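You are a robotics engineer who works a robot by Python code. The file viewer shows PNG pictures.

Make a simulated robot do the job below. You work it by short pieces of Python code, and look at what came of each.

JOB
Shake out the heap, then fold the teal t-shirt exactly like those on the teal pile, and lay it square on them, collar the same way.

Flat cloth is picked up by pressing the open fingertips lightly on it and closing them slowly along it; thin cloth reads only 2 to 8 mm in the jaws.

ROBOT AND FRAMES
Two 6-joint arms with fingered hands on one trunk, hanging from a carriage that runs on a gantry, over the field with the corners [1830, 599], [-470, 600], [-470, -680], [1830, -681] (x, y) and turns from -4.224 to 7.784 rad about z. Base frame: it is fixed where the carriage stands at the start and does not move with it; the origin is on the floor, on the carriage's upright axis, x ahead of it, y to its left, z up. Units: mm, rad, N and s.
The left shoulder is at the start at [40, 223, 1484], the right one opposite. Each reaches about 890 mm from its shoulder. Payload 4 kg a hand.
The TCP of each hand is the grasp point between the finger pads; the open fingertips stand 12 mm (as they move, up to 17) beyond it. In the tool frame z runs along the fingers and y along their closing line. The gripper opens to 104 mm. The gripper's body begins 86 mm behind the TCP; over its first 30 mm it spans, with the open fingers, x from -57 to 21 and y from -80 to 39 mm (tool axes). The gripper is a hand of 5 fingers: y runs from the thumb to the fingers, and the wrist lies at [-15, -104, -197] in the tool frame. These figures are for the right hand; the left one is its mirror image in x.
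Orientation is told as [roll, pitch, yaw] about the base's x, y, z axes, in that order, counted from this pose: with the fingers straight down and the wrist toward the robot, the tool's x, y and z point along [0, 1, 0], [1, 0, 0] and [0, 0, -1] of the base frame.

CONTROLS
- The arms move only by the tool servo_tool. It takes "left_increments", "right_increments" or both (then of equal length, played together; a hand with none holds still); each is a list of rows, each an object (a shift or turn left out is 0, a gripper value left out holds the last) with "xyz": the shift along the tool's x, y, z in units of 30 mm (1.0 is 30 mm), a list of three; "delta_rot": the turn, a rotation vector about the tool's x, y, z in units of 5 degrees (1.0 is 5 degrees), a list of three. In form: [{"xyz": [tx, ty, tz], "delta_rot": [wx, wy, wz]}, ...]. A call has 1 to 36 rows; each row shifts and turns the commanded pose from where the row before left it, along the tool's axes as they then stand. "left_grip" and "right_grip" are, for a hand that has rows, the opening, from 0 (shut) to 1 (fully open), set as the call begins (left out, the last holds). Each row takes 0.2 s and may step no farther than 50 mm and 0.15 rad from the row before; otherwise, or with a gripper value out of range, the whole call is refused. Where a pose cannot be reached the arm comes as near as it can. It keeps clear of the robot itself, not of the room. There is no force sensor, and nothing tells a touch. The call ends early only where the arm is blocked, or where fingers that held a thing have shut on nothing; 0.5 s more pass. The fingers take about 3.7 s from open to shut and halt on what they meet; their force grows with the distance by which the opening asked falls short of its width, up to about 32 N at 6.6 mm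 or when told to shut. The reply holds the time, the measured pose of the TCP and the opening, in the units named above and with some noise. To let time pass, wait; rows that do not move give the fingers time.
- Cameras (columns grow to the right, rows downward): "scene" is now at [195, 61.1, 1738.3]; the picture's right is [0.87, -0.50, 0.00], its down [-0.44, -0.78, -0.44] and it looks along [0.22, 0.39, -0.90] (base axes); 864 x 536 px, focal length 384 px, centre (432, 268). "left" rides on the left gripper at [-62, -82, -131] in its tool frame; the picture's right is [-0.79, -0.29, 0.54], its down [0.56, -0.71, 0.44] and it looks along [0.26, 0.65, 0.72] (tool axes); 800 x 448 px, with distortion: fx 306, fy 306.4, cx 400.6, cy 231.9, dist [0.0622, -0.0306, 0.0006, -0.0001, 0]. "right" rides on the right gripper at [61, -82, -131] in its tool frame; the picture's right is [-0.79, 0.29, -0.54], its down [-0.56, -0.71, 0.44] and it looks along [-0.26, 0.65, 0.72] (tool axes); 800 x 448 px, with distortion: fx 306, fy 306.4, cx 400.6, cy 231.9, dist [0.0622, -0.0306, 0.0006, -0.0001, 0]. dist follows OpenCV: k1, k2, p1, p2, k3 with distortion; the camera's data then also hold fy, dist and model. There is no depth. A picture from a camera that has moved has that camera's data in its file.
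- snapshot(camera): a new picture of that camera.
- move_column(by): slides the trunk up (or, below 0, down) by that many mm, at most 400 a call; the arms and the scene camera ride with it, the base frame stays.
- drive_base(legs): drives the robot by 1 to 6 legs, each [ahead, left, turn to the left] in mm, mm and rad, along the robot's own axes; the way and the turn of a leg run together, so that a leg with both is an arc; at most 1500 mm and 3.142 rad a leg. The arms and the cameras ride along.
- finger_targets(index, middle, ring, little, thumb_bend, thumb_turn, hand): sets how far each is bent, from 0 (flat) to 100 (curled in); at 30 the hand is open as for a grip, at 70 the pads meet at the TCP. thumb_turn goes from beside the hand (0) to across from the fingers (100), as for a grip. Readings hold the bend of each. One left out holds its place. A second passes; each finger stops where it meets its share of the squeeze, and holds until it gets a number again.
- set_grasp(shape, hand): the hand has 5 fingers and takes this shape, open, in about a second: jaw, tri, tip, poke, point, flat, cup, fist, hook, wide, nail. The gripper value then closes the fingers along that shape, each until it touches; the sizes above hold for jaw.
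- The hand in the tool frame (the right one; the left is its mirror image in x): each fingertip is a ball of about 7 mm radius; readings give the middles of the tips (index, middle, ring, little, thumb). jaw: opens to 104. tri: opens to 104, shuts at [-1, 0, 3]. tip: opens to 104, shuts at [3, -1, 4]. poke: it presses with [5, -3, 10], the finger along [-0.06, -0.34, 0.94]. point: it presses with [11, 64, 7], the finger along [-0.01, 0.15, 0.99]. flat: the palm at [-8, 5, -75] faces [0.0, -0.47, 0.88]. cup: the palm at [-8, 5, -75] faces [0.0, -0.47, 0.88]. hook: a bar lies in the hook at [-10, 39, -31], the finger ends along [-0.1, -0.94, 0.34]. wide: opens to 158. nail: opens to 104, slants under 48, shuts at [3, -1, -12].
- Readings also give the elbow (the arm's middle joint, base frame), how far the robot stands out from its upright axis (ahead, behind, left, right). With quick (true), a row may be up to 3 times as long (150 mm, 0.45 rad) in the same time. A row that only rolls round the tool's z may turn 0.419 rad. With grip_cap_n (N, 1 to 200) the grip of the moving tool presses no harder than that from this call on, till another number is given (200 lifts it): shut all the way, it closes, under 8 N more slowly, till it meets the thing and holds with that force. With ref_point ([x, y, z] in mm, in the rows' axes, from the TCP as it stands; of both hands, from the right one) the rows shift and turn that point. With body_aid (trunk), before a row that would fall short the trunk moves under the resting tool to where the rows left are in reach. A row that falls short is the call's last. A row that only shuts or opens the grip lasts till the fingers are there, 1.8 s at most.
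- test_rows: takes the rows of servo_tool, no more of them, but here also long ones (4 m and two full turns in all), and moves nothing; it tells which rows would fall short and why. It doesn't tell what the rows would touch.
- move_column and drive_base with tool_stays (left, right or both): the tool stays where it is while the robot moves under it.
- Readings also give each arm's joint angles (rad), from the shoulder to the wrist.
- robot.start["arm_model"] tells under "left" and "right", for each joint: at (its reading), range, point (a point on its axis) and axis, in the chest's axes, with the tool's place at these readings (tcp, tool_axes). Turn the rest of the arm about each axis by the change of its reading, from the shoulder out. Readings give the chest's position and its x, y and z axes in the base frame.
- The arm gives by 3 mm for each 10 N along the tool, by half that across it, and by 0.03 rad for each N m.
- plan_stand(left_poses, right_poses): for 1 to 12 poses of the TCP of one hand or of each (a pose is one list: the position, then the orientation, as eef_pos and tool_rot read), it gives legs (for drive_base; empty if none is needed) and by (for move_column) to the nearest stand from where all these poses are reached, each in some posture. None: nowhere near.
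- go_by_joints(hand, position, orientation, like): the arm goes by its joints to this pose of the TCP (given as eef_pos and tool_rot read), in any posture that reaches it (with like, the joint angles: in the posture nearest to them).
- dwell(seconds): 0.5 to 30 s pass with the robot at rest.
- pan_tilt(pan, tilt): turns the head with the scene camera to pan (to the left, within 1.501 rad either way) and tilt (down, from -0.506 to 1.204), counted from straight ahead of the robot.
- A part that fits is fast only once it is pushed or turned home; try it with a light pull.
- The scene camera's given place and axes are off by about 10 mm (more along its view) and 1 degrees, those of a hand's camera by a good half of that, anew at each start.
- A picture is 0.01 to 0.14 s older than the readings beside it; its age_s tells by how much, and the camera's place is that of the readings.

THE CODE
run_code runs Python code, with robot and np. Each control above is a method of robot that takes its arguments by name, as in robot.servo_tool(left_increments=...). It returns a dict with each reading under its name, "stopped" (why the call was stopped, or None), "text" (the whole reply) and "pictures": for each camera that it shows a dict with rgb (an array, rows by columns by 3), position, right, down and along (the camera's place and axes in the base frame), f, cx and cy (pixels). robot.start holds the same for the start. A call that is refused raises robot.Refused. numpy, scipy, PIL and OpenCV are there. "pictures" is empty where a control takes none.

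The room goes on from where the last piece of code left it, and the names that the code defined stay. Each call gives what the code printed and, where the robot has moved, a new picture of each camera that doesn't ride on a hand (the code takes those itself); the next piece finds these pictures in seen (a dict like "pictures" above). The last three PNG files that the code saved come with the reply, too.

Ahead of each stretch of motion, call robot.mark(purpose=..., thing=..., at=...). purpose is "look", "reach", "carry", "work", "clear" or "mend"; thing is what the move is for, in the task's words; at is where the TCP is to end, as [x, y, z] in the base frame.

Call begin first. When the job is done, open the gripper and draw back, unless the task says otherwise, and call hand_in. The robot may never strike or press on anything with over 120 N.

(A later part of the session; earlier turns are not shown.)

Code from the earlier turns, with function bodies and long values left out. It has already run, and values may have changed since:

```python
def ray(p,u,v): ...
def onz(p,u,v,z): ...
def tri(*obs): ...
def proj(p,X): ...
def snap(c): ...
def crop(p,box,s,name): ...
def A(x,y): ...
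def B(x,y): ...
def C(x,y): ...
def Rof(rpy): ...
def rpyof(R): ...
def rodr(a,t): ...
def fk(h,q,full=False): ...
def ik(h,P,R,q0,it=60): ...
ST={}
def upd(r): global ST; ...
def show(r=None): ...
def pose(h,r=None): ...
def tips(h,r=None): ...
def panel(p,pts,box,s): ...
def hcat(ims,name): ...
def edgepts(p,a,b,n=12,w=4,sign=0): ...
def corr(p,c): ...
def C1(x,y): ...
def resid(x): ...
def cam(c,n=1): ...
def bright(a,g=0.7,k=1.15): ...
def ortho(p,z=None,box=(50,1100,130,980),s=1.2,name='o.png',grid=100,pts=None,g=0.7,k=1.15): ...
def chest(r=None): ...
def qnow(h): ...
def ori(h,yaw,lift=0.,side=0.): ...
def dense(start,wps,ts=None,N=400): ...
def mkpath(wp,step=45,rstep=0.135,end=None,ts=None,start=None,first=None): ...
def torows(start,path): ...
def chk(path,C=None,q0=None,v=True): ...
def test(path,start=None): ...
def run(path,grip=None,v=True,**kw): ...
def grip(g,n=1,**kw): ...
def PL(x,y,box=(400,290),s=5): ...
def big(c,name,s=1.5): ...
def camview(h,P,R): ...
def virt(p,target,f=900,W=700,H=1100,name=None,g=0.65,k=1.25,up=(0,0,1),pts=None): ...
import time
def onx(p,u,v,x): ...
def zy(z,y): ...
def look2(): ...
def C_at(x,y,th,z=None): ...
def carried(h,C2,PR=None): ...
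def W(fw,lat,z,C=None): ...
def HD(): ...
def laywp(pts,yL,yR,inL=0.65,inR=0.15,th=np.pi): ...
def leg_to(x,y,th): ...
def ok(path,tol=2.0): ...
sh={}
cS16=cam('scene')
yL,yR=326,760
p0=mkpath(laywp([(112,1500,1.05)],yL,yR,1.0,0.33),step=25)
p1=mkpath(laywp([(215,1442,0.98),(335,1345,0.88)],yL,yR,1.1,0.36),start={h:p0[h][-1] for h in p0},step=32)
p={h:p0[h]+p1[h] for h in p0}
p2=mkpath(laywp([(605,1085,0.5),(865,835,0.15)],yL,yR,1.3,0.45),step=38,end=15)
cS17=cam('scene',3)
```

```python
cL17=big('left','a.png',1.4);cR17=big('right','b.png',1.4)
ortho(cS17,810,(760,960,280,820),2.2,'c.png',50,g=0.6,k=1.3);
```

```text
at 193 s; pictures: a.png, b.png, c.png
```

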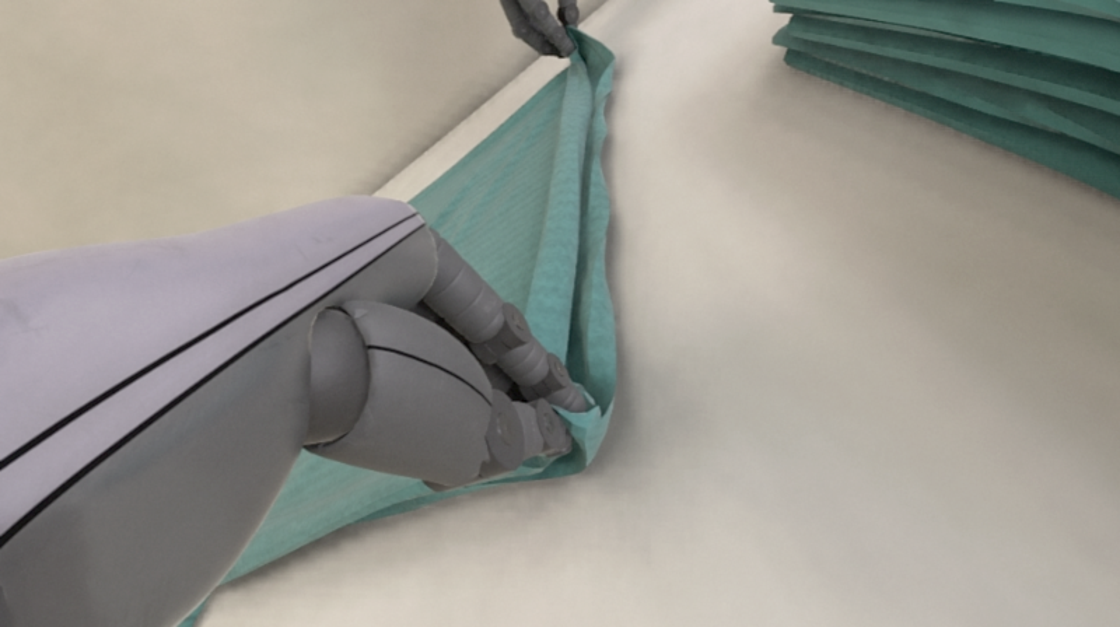

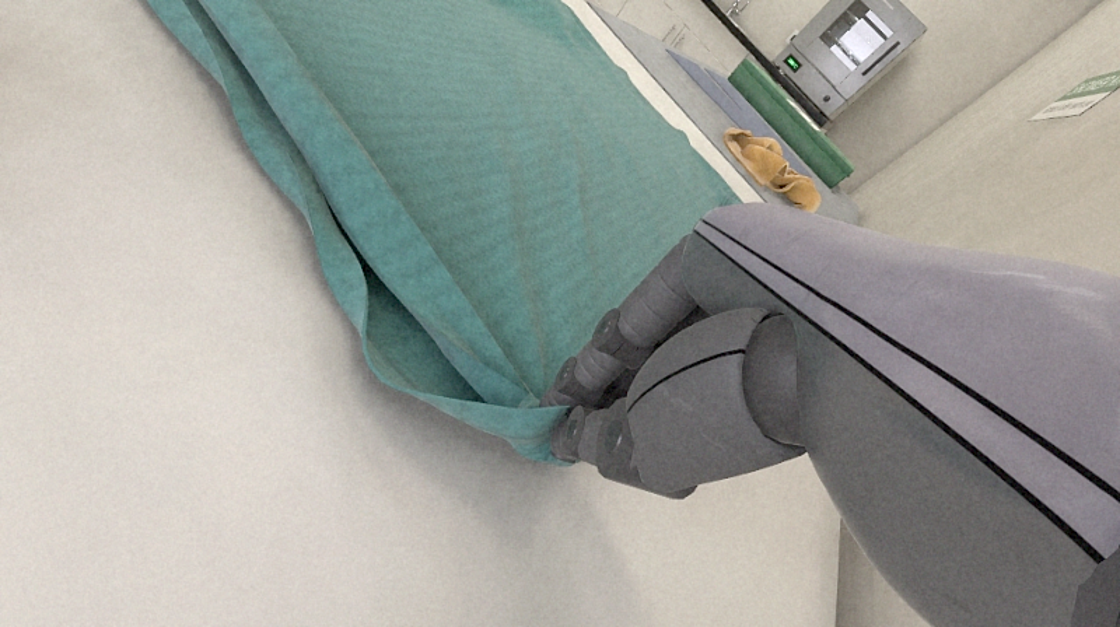

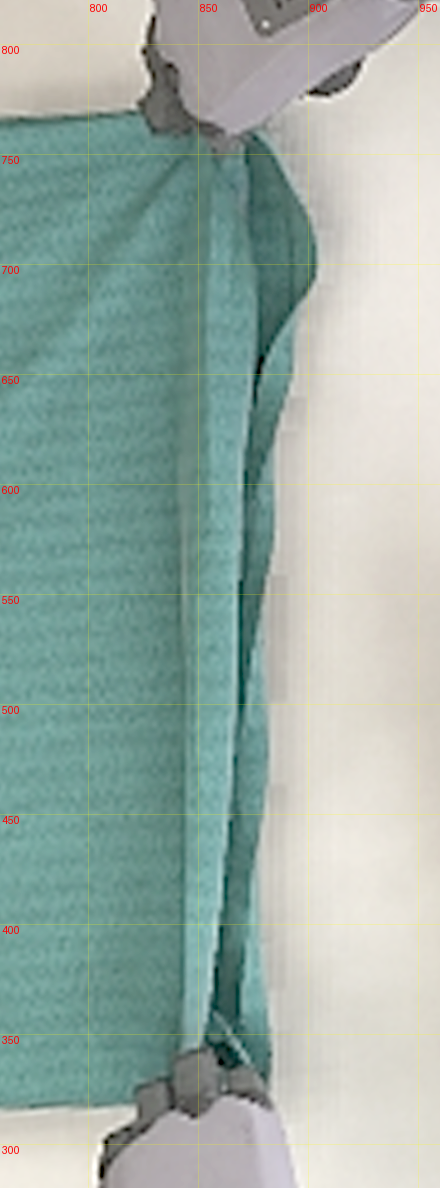

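```python
robot.mark(purpose='clear',thing='hem of the teal t-shirt',at=[880,760,900])
p=mkpath(laywp([(872,824,0.1)],yL,yR,1.3,0.45),step=10);run(p)
grip({'left':1,'right':1},n=1)
p=mkpath(laywp([(885,905,0.1)],yL,yR,1.3,0.45),step=20);chk(p);run(p);print(ST['stands out'])
cS18=cam('scene',3);ortho(cS18,803,(150,1000,200,900),1.6,'a.png');
cL17=big('left','b.png',1.2);cR17=big('right','c.png',1.2)
```

```text
left at [870.7 325.9 824.8] err [-1.3 -0.1  0.8] 0.006 gap 0.0 t 194.1
right at [871.4 759.8 824.3] err [-0.6 -0.2  0.3] 0.006 gap 0.0 t 194.1
left gap 103.8 pos [871.6, 325.9, 823.8] bend [30.0, 30.0, 30.0, 32.0, 33.0, 97.0] t 195.4
right gap 98.9 pos [871.6, 759.9, 824.3] bend [30.0, 30.0, 30.0, 30.0, 33.0, 98.0] t 195.4
left 5 rows; worst 0.0 jump 0.07 margin 0.42 bad [] q [-0.73  0.48  2.09  1.12 -1.05 -1.36]
right 5 rows; worst 0.0 jump 0.06 margin 0.25 bad [] q [-0.9  -0.1   2.16  0.5  -0.66 -0.86]
left at [885.  326.4 905.5] err [0.  0.4 0.5] 0.008 gap 103.8 t 196.9
right at [885.6 759.4 905.2] err [ 0.6 -0.6  0.2] 0.005 gap 98.9 t 196.9
[260.0, 280.0, 450.0, 310.0]
at 197 s; pictures: scene, a.png, b.png, c.png
```

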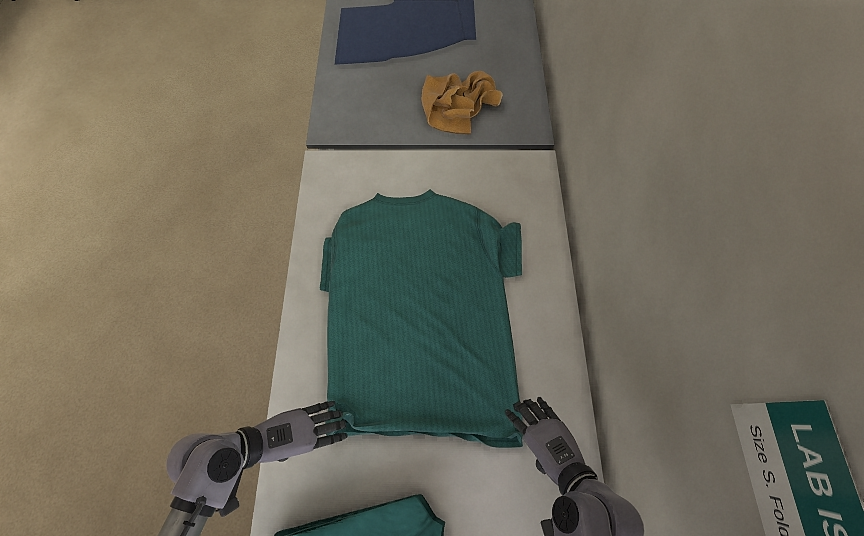

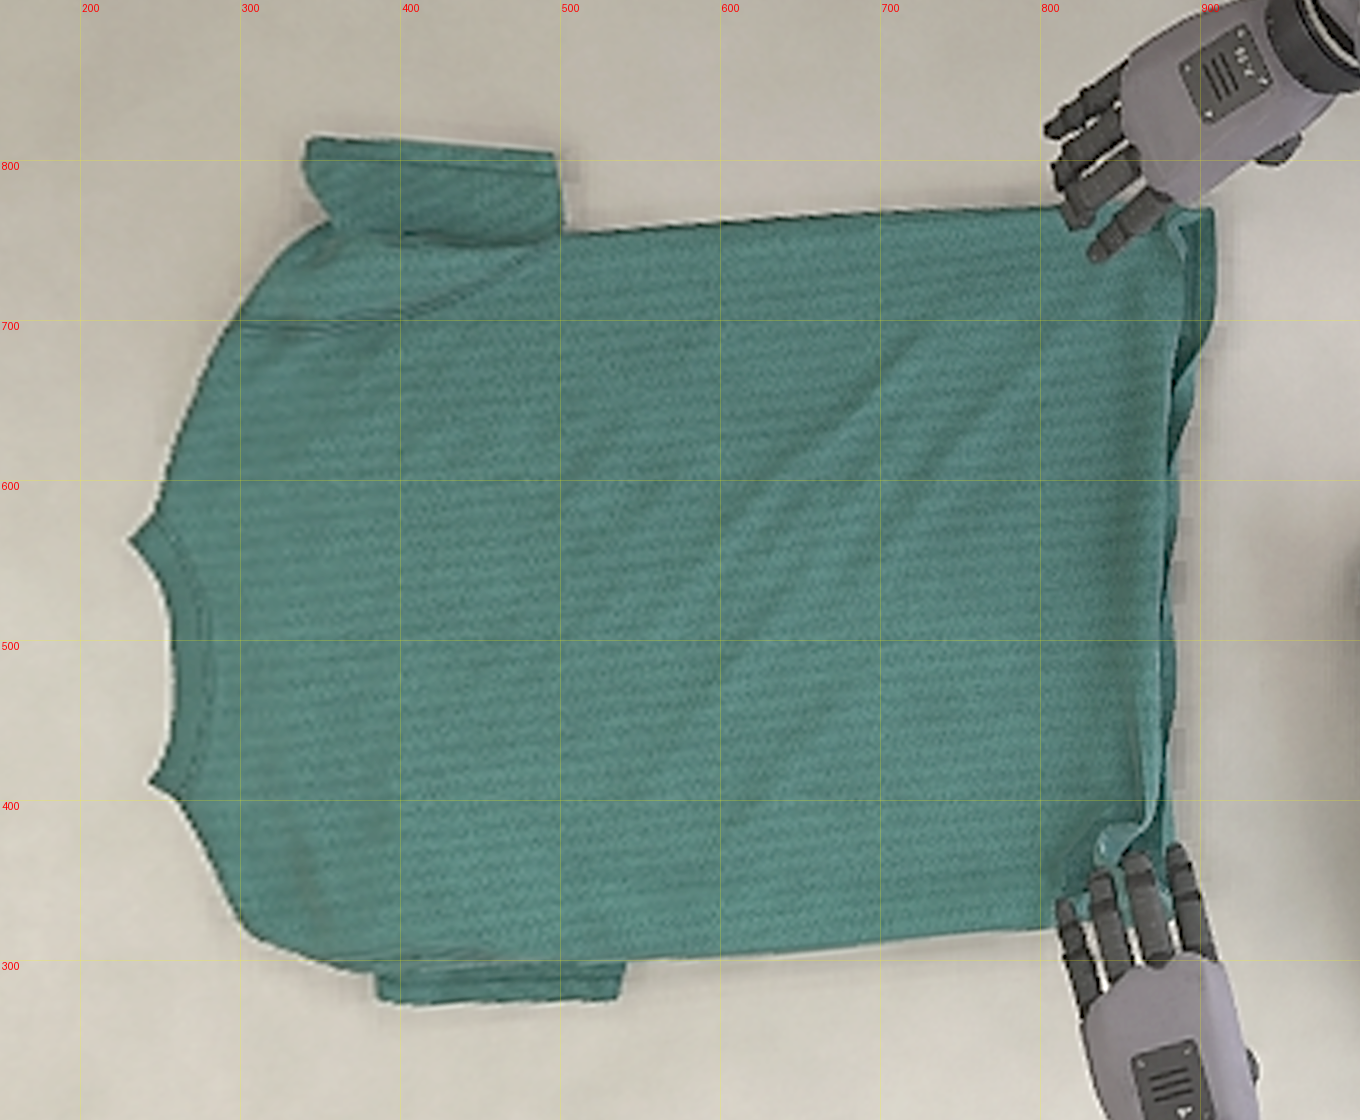

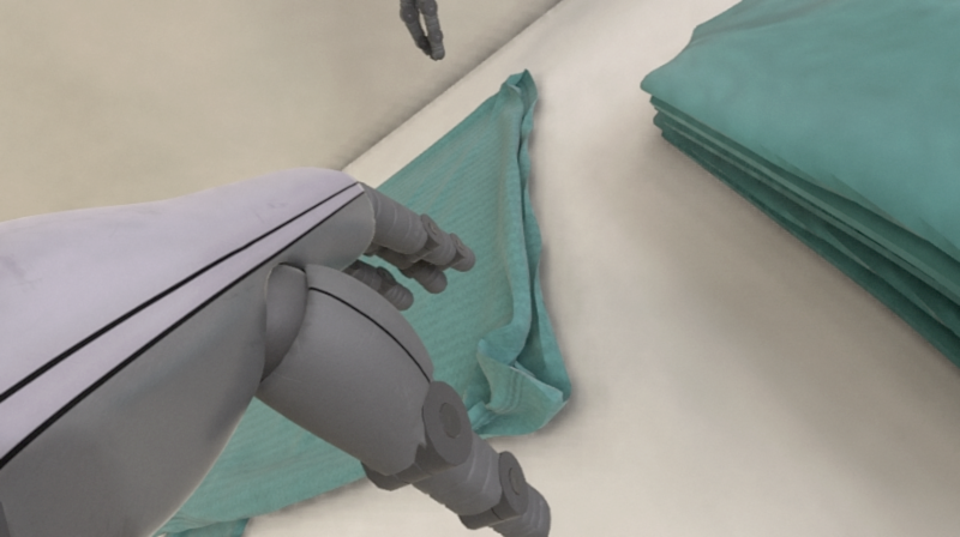

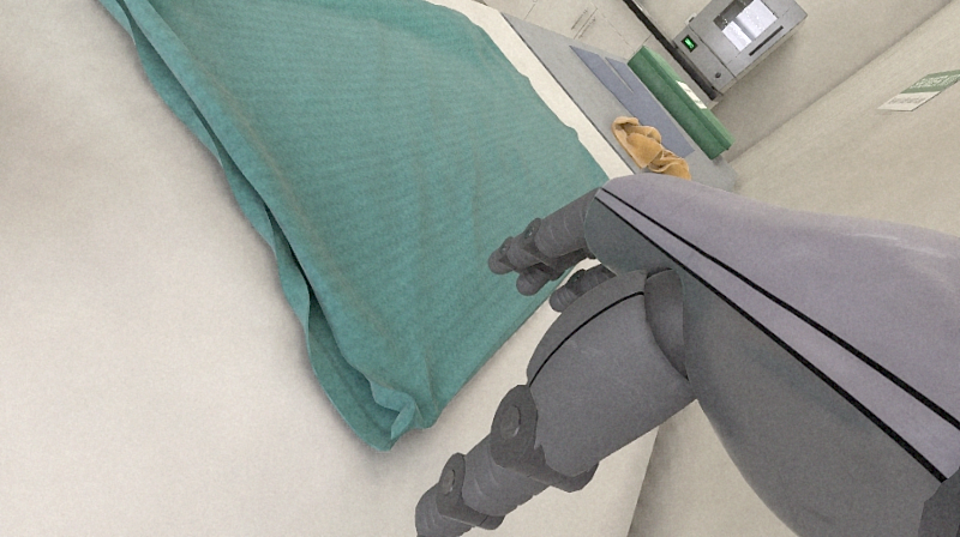

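```python
cL18=cam('left',3);cR18=cam('right',3)
v1=virt(cL18,[865,400,810],f=1300,W=700,H=900);v2=virt(cR18,[880,690,810],f=1100,W=700,H=900);hcat([v1['im'],v2['im']],'a.png')
bx=(800,940,290,800)
hcat([ortho(c,808,bx,2.4,None,50,g=0.6,k=1.3) for c in (cS18,cL18,cR18)],'b.png')
```

```text
at 197 s; pictures: a.png, b.png
```

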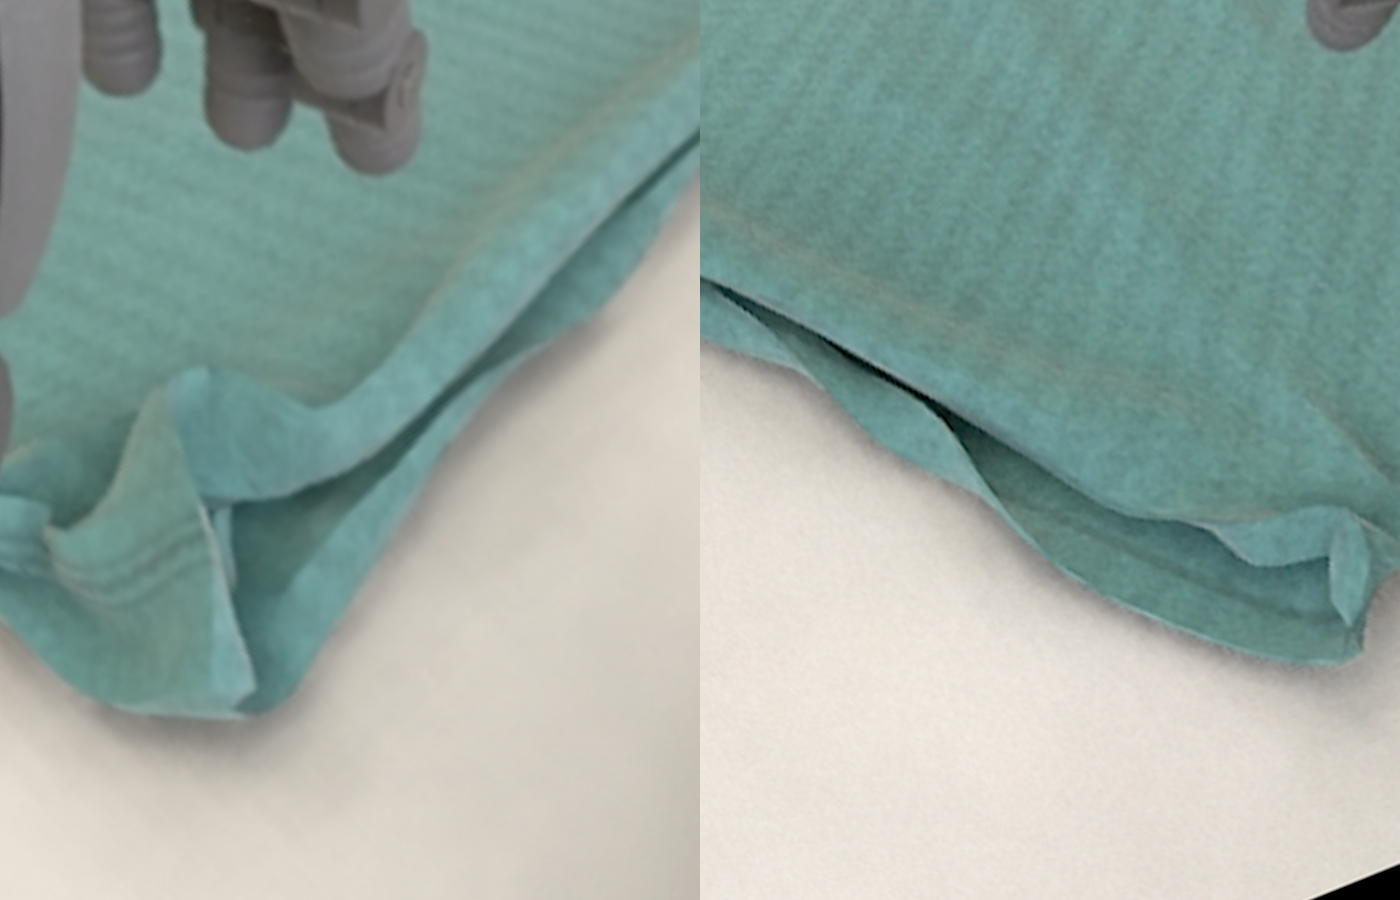

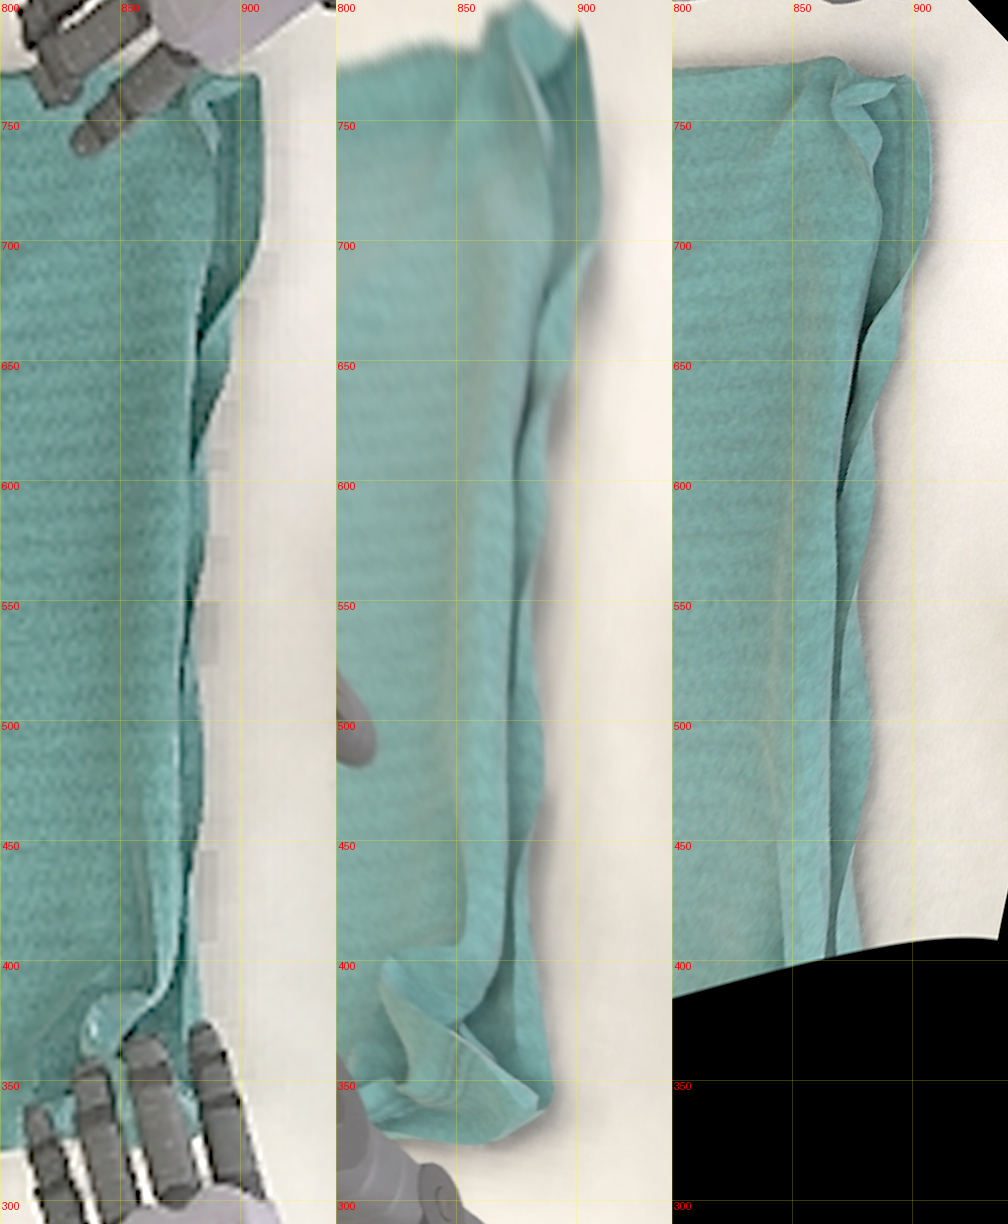

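```python
robot.mark(purpose='mend',thing='tucked-in hem of the teal t-shirt',at=[930,362,850])
upd(robot.set_grasp(shape='point',hand='left'));print(ST['left_fingertips'],ST['left_bend'])
TIP=np.array(ST['left_fingertips'][0])
RP=ori('left',np.pi-0.15,0.2)
def tcp_for(tip,R,t=None): return np.array(tip,float)-R@(TIP if t is None else t)
p=mkpath({'left':[(tcp_for([880,365,875],RP),RP)]},step=25,end=15);chk(p);ok(p);print(p['left'][-1][0]);run(p)
print(tips('left'),camview('left',*pose('left')))
cL19=cam('left',3);cS19=cam('scene',3)
v1=virt(cL19,[865,365,810],f=1100,W=700,H=700);v2=virt(cS19,[865,365,810],f=4500,W=700,H=700);hcat([v1['im'],v2['im']],'a.png')
```

```text
[[-11.5, 63.9, -1.2], [10.2, -6.7, -54.0], [26.2, -10.0, -59.8], [41.9, -12.5, -60.5], [-19.2, 33.3, -26.9]] [28.0, 99.0, 98.0, 95.0, 95.0, 84.0]
left 9 rows; worst 0.1 jump 0.12 margin 0.15 bad [] q [-1.01 -0.01  1.96  0.79 -0.16 -0.9 ]
[939.969 344.306 861.129]
left at [941.  344.1 861.8] err [ 1.  -0.2  0.7] 0.007 gap 96.1 t 200.8
[[881.548 364.503 874.066]
 [957.209 330.978 916.341]
 [959.165 315.515 921.092]
 [958.658 298.396 925.556]
 [917.981 364.631 892.987]] (array([1054.478,  388.741,  974.654]), array([-0.806, -0.142, -0.582]))
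at 201 s; pictures: scene, a.png
```

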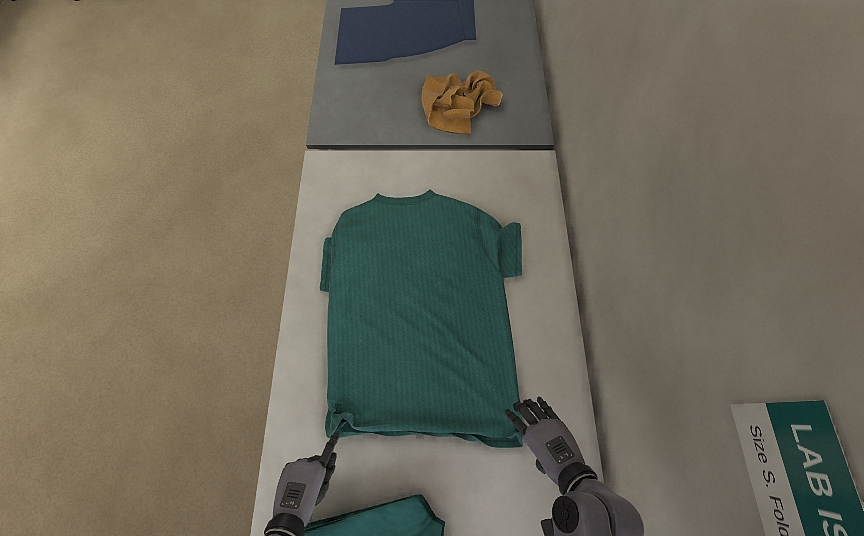

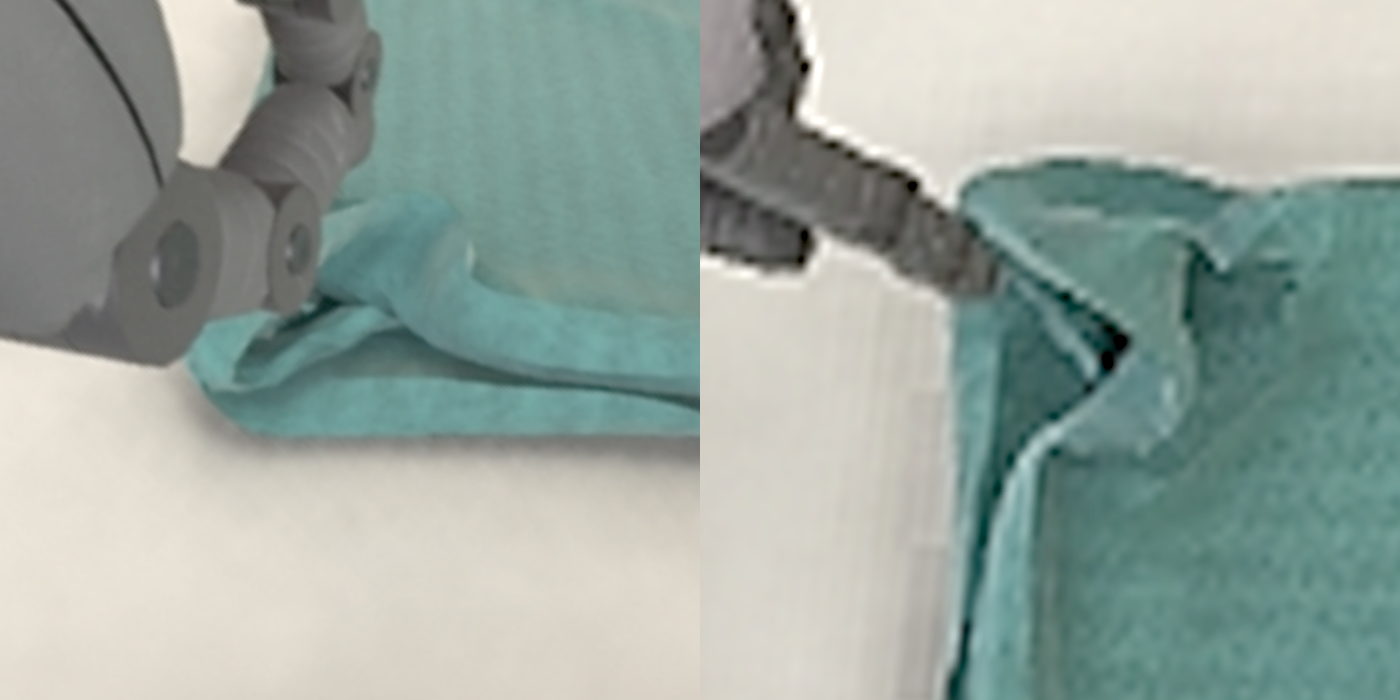

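```python
TIP=np.array(ST['left_fingertips'][0])
RP=ori('left',np.pi-0.15,0.22)
wp=[(tcp_for(t,RP),RP) for t in ([872,372,830],[848,375,822],[842,375,811])]
p=mkpath({'left':wp},step=15,end=5);chk(p);ok(p);run(p);print(tips('left')[0])
def lookB(c=(865,365,810)):
    cL19=cam('left',2);cS19=cam('scene',2)
    v1=virt(cL19,c,f=800,W=700,H=700);v2=ortho(cS19,808,(790,965,290,465),4,None,50,g=0.6,k=1.3);return [v1['im'],v2]
hcat(lookB(),'a.png')
p=mkpath({'left':[(tcp_for([890,372,810.5],RP),RP)]},step=10);run(p);print(tips('left')[0])
hcat(lookB(),'b.png')
```

```text
left 7 rows; worst 0.2 jump 0.15 margin 0.17 bad [] q [-0.8   0.    1.72  1.08 -0.13 -1.17]
left at [900.6 354.7 797.2] err [-0.5  0.3  0. ] 0.006 gap 96.1 t 202.6
[841.51  374.521 811.169]
left at [942.8 351.7 796.4] err [-6.3  0.3 -0.3] 0.004 gap 0.0 t 204.2
[883.938 372.146 810.517]
at 204 s; pictures: scene, a.png, b.png
```

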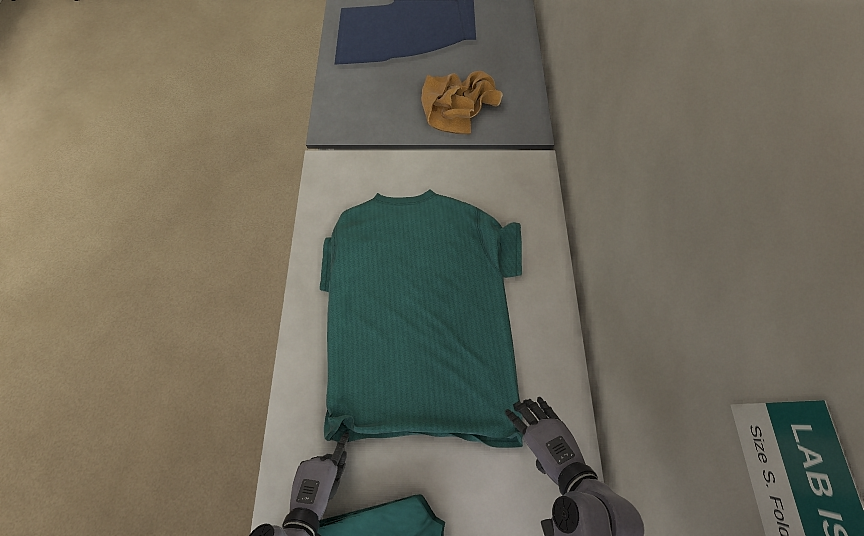

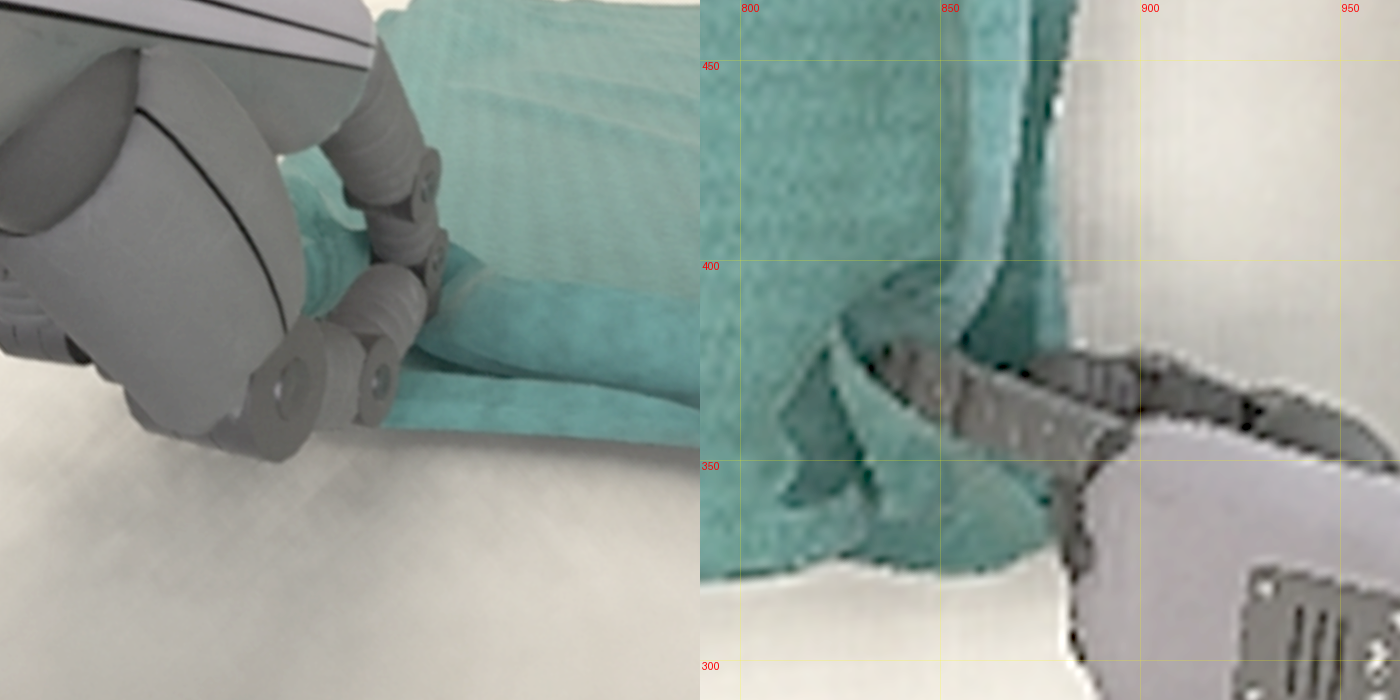

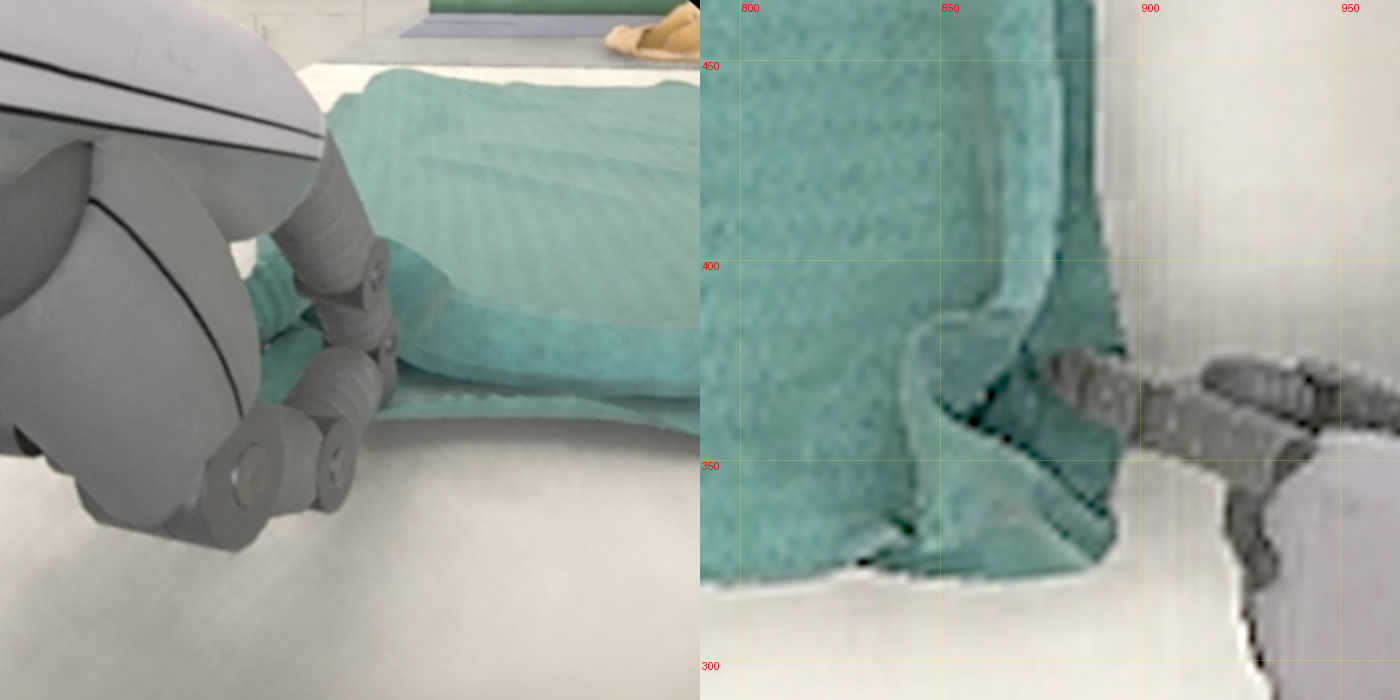

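```python
print(ST['text'])
cS20=cam('scene',3);ortho(cS20,803,(150,1150,200,900),1.4,'a.png');big('left','b.png',1.2);big('right','c.png',1.2);
```

```text
time_s: 204.2
left_eef_pos: [942.8, 351.7, 796.4]
left_tool_rot: [0.0, -0.22, 2.988]
left_finger_gap: 0.0
left_shape: point
left_bend: [28.0, 100.0, 100.0, 100.0, 99.0, 88.0]
left_fingertips: [[-11.2, 62.9, -0.4], [10.5, -7.1, -57.0], [25.5, -10.3, -62.5], [42.5, -11.4, -67.3], [-17.0, 31.3, -25.6]]
left_joint angles: [-0.869, 0.148, 0.0, 1.707, 1.95, -0.098, -1.904]
left_elbow: [1252.0, 298.0, 1240.0]
left hand out of reach, approached as far as the arm can: row 5 (row 5: the arm can't take that pose from this posture; short by 6.0 mm and 0.0 rad)
right_eef_pos: [885.4, 759.7, 904.9]
right_tool_rot: [-0.005, -0.099, -2.691]
right_finger_gap: 98.9
right_shape: jaw
right_bend: [30.0, 30.0, 30.0, 30.0, 33.0, 98.0]
right_fingertips: [[10.5, 58.2, 3.7], [-9.9, 58.8, 4.3], [-30.8, 59.2, -0.5], [-54.7, 54.5, -17.9], [0.0, -60.0, 2.5]]
right_joint angles: [-0.901, -0.106, 0.0, 2.161, 0.501, -0.66, -0.864]
right_elbow: [1261.0, 758.0, 1247.0]
left joints allow a turn about the tool's z of: [2.793, 0.0]
trunk travel left (down, up): [-656.0, 144.0]
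robot x, y, heading: [1050.3, 570.5, 3.144]
stands out: [260.0, 280.0, 330.0, 310.0]
chest position: [1051.4, 572.3, 1483.1]
chest axes: [[-1.0, 0.0007, 0.0], [-0.0007, -1.0, 0.0], [0.0, 0.0, 1.0]]
head pan, tilt: [0.002, 1.201]
at 204 s; pictures: a.png, b.png, c.png
```

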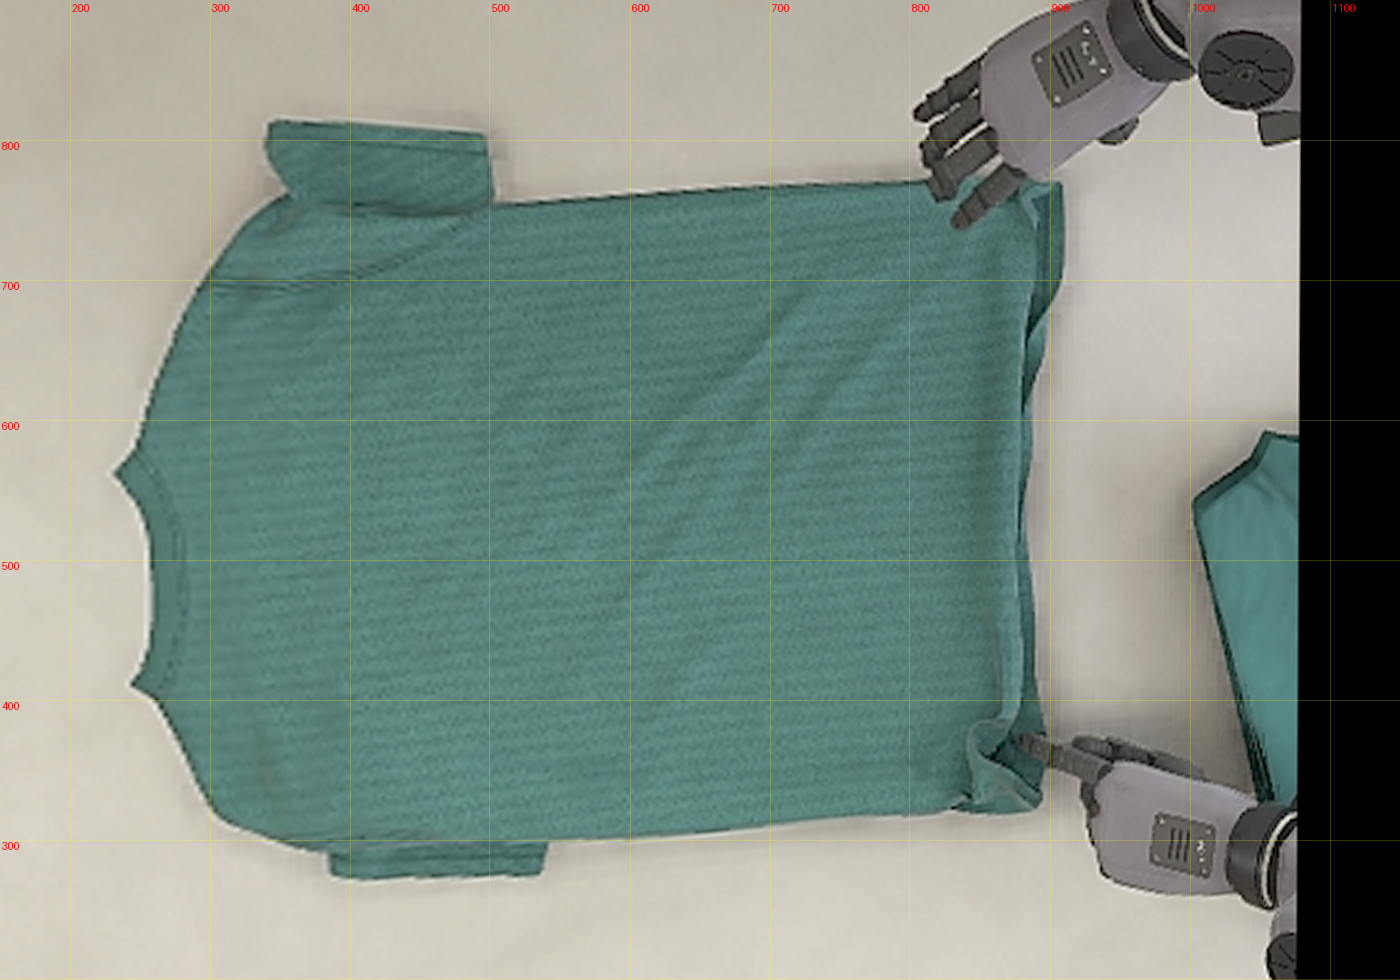

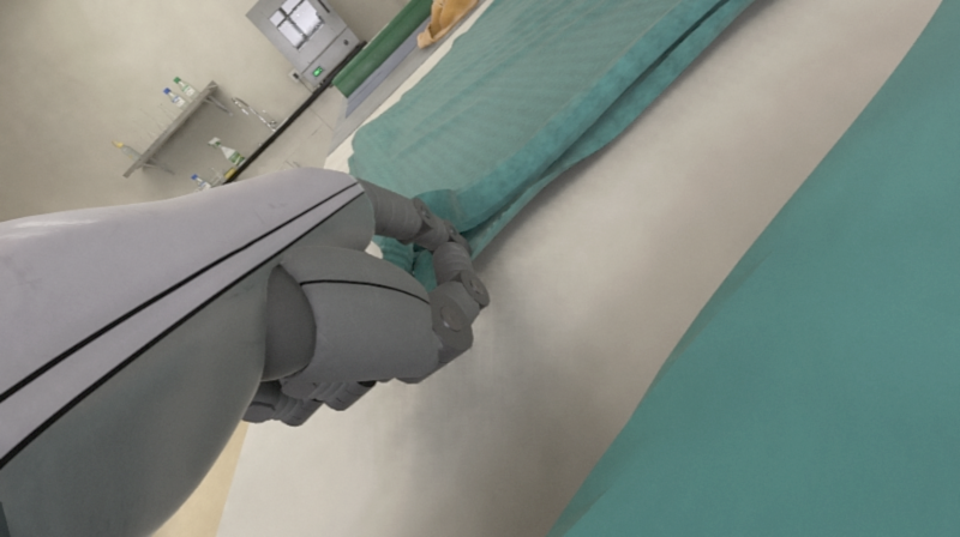

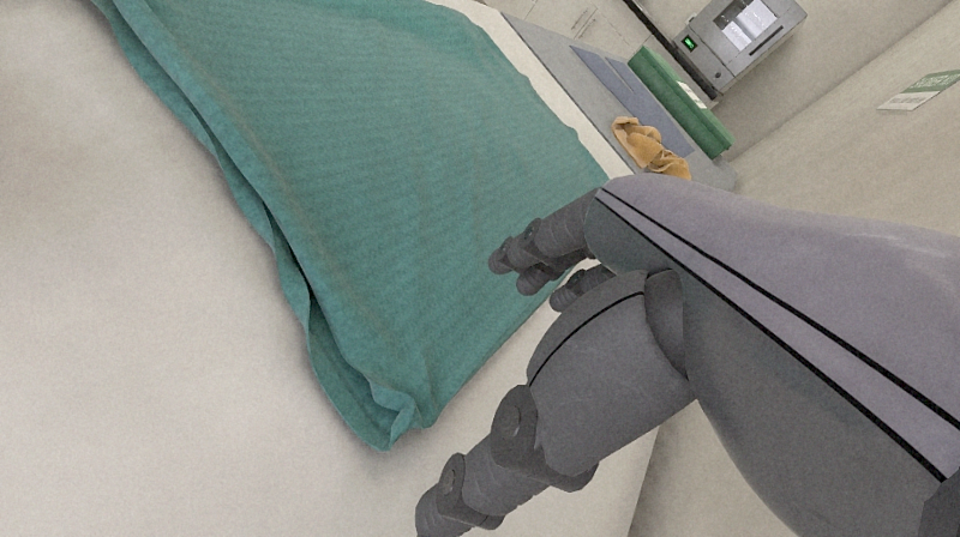

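```python
RP2=ori('left',np.pi-0.75,0.25)
wp=[(tcp_for([872,370,822],ori('left',np.pi-0.45,0.25)),ori('left',np.pi-0.45,0.25)),(tcp_for([847,374,819],RP2),RP2),(tcp_for([840,375,808],RP2),RP2)]
p=mkpath({'left':wp},step=15,rstep=0.1,end=5);chk(p);ok(p);run(p);print(tips('left')[0],ST['left_bend'])
hcat(lookB(),'a.png')
CMD={'left':p['left'][-1]}
```

```text
left 8 rows; worst 0.2 jump 0.21 margin 0.28 bad [] q [-0.64  0.33  1.62  1.54 -0.59 -1.67]
left at [876.4 325.6 793.4] err [-0.4  0.6  1.1] 0.001 gap 0.0 t 206.3
[839.257 376.516 810.508] [28.0, 100.0, 100.0, 100.0, 99.0, 88.0]
at 206 s; pictures: scene, a.png
```

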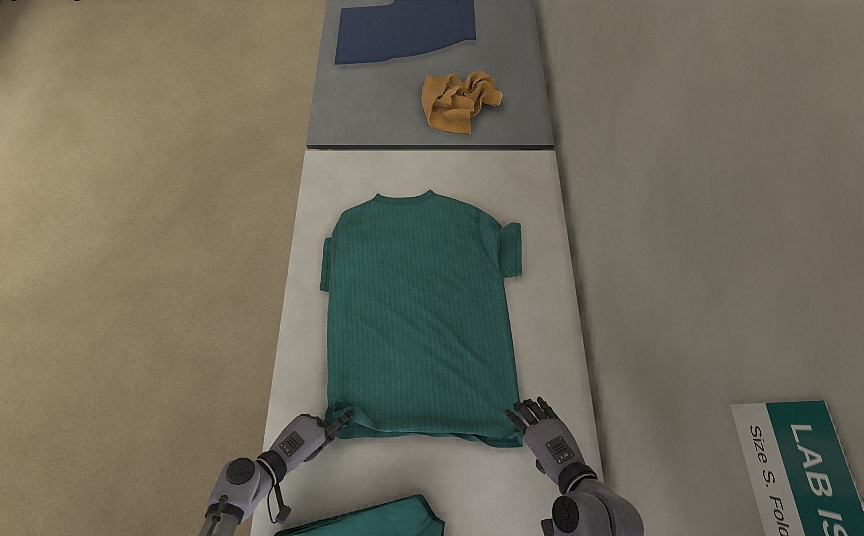

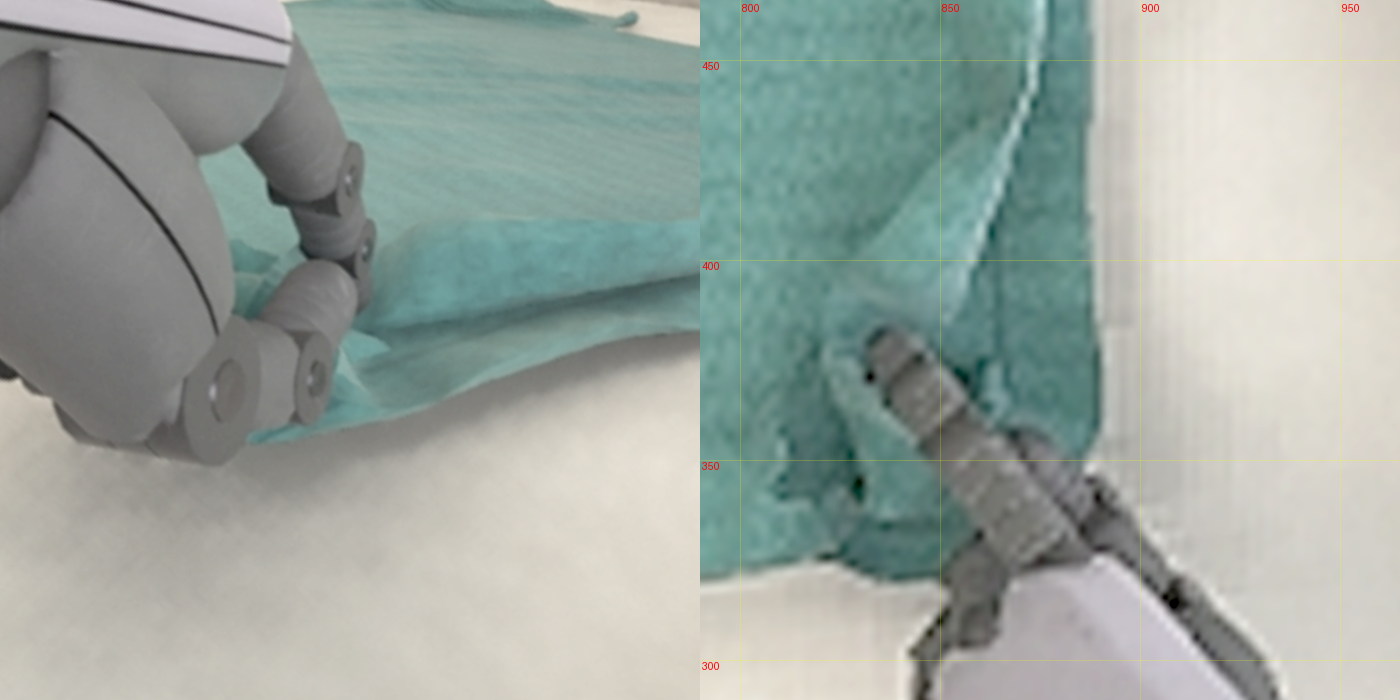

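```python
cL21=cam('left',4);cS21=cam('scene',4)
virt(cL21,[875,440,808],f=1500,W=1300,H=600,name='a.png',g=0.75,k=1.2)
bx=(810,930,330,640)
hcat([ortho(c,805,bx,3.6,None,50,g=0.7,k=1.3) for c in (cS21,cL21,cL18)],'b.png');print(cL21['position'])
```

```text
[1000.196  297.102  897.992]
at 206 s; pictures: a.png, b.png
```

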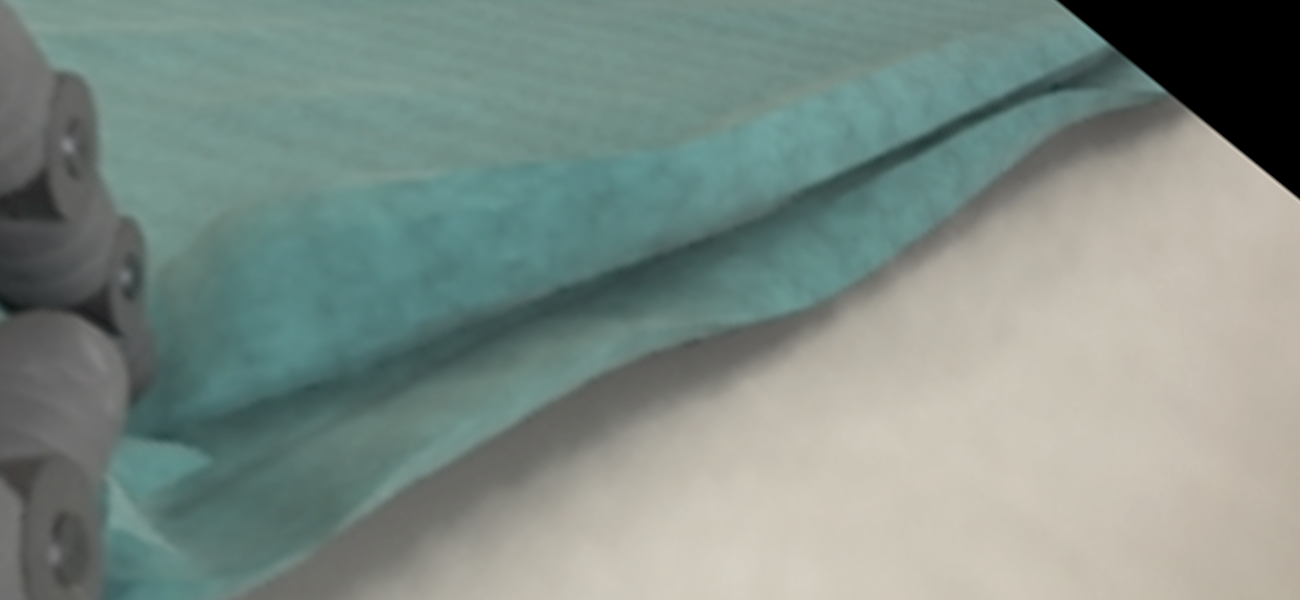

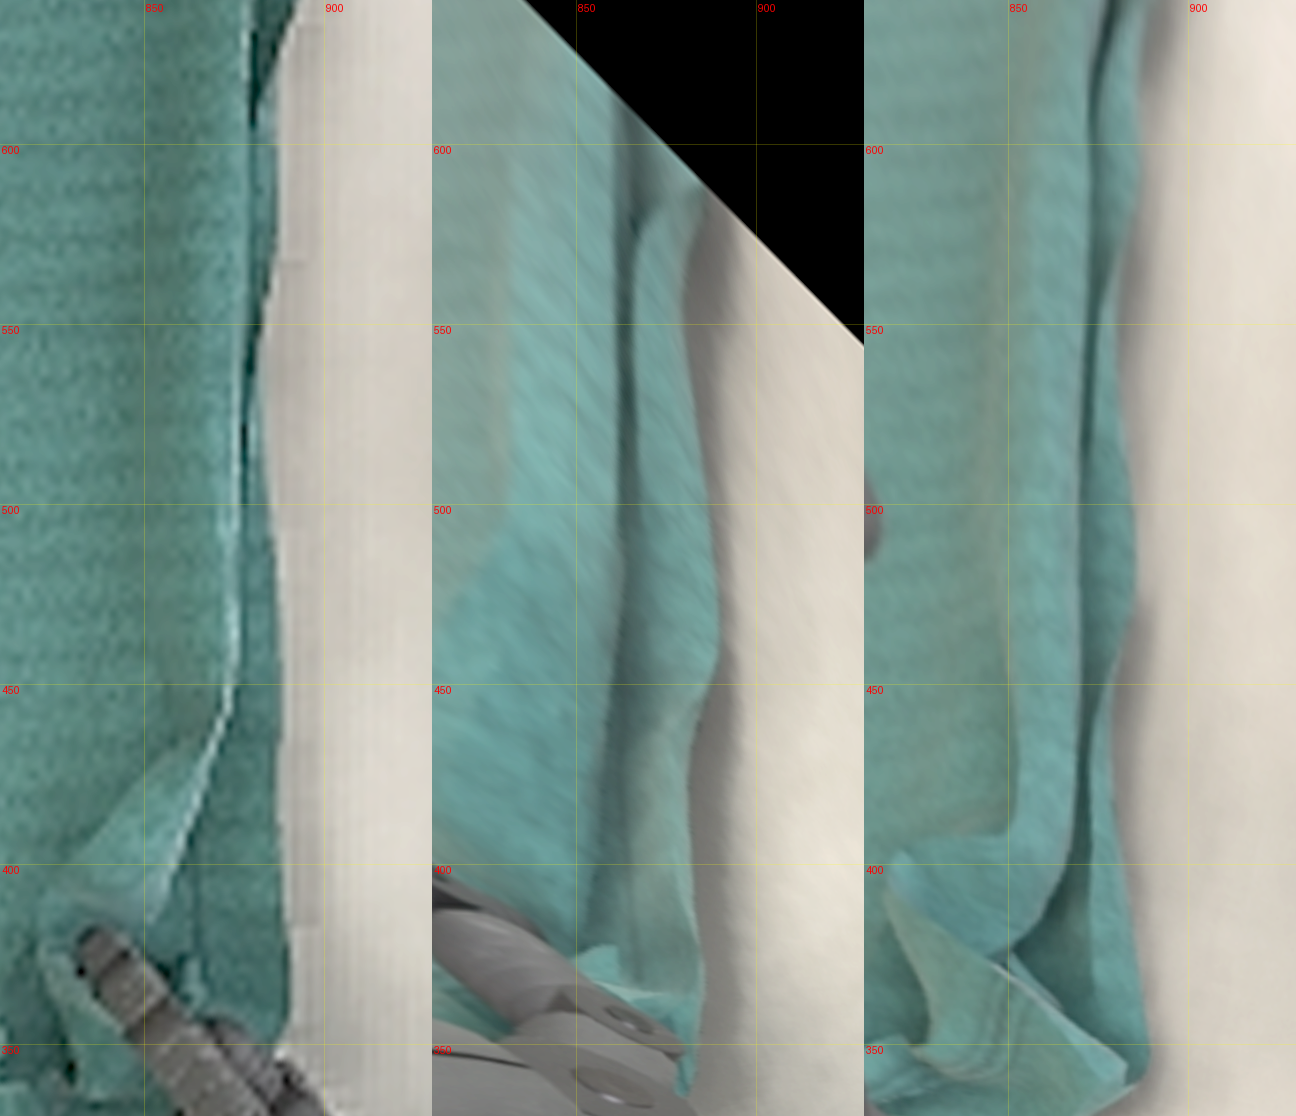

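```python
P,R=pose('left')
p=mkpath({'left':[(P+[50,-3,0],R)]},step=10);chk(p);ok(p);run(p);print(tips('left')[0])
hcat(lookB((885,365,810)),'a.png')
```

```text
left 6 rows; worst 0.2 jump 0.03 margin 0.41 bad [] q [-0.74  0.36  1.62  1.71 -0.56 -1.84]
left at [925.4 322.1 793.1] err [-1.  -0.5 -0.3] 0.004 gap 0.0 t 208.0
[888.472 372.208 808.724]
at 208 s; pictures: scene, a.png
```

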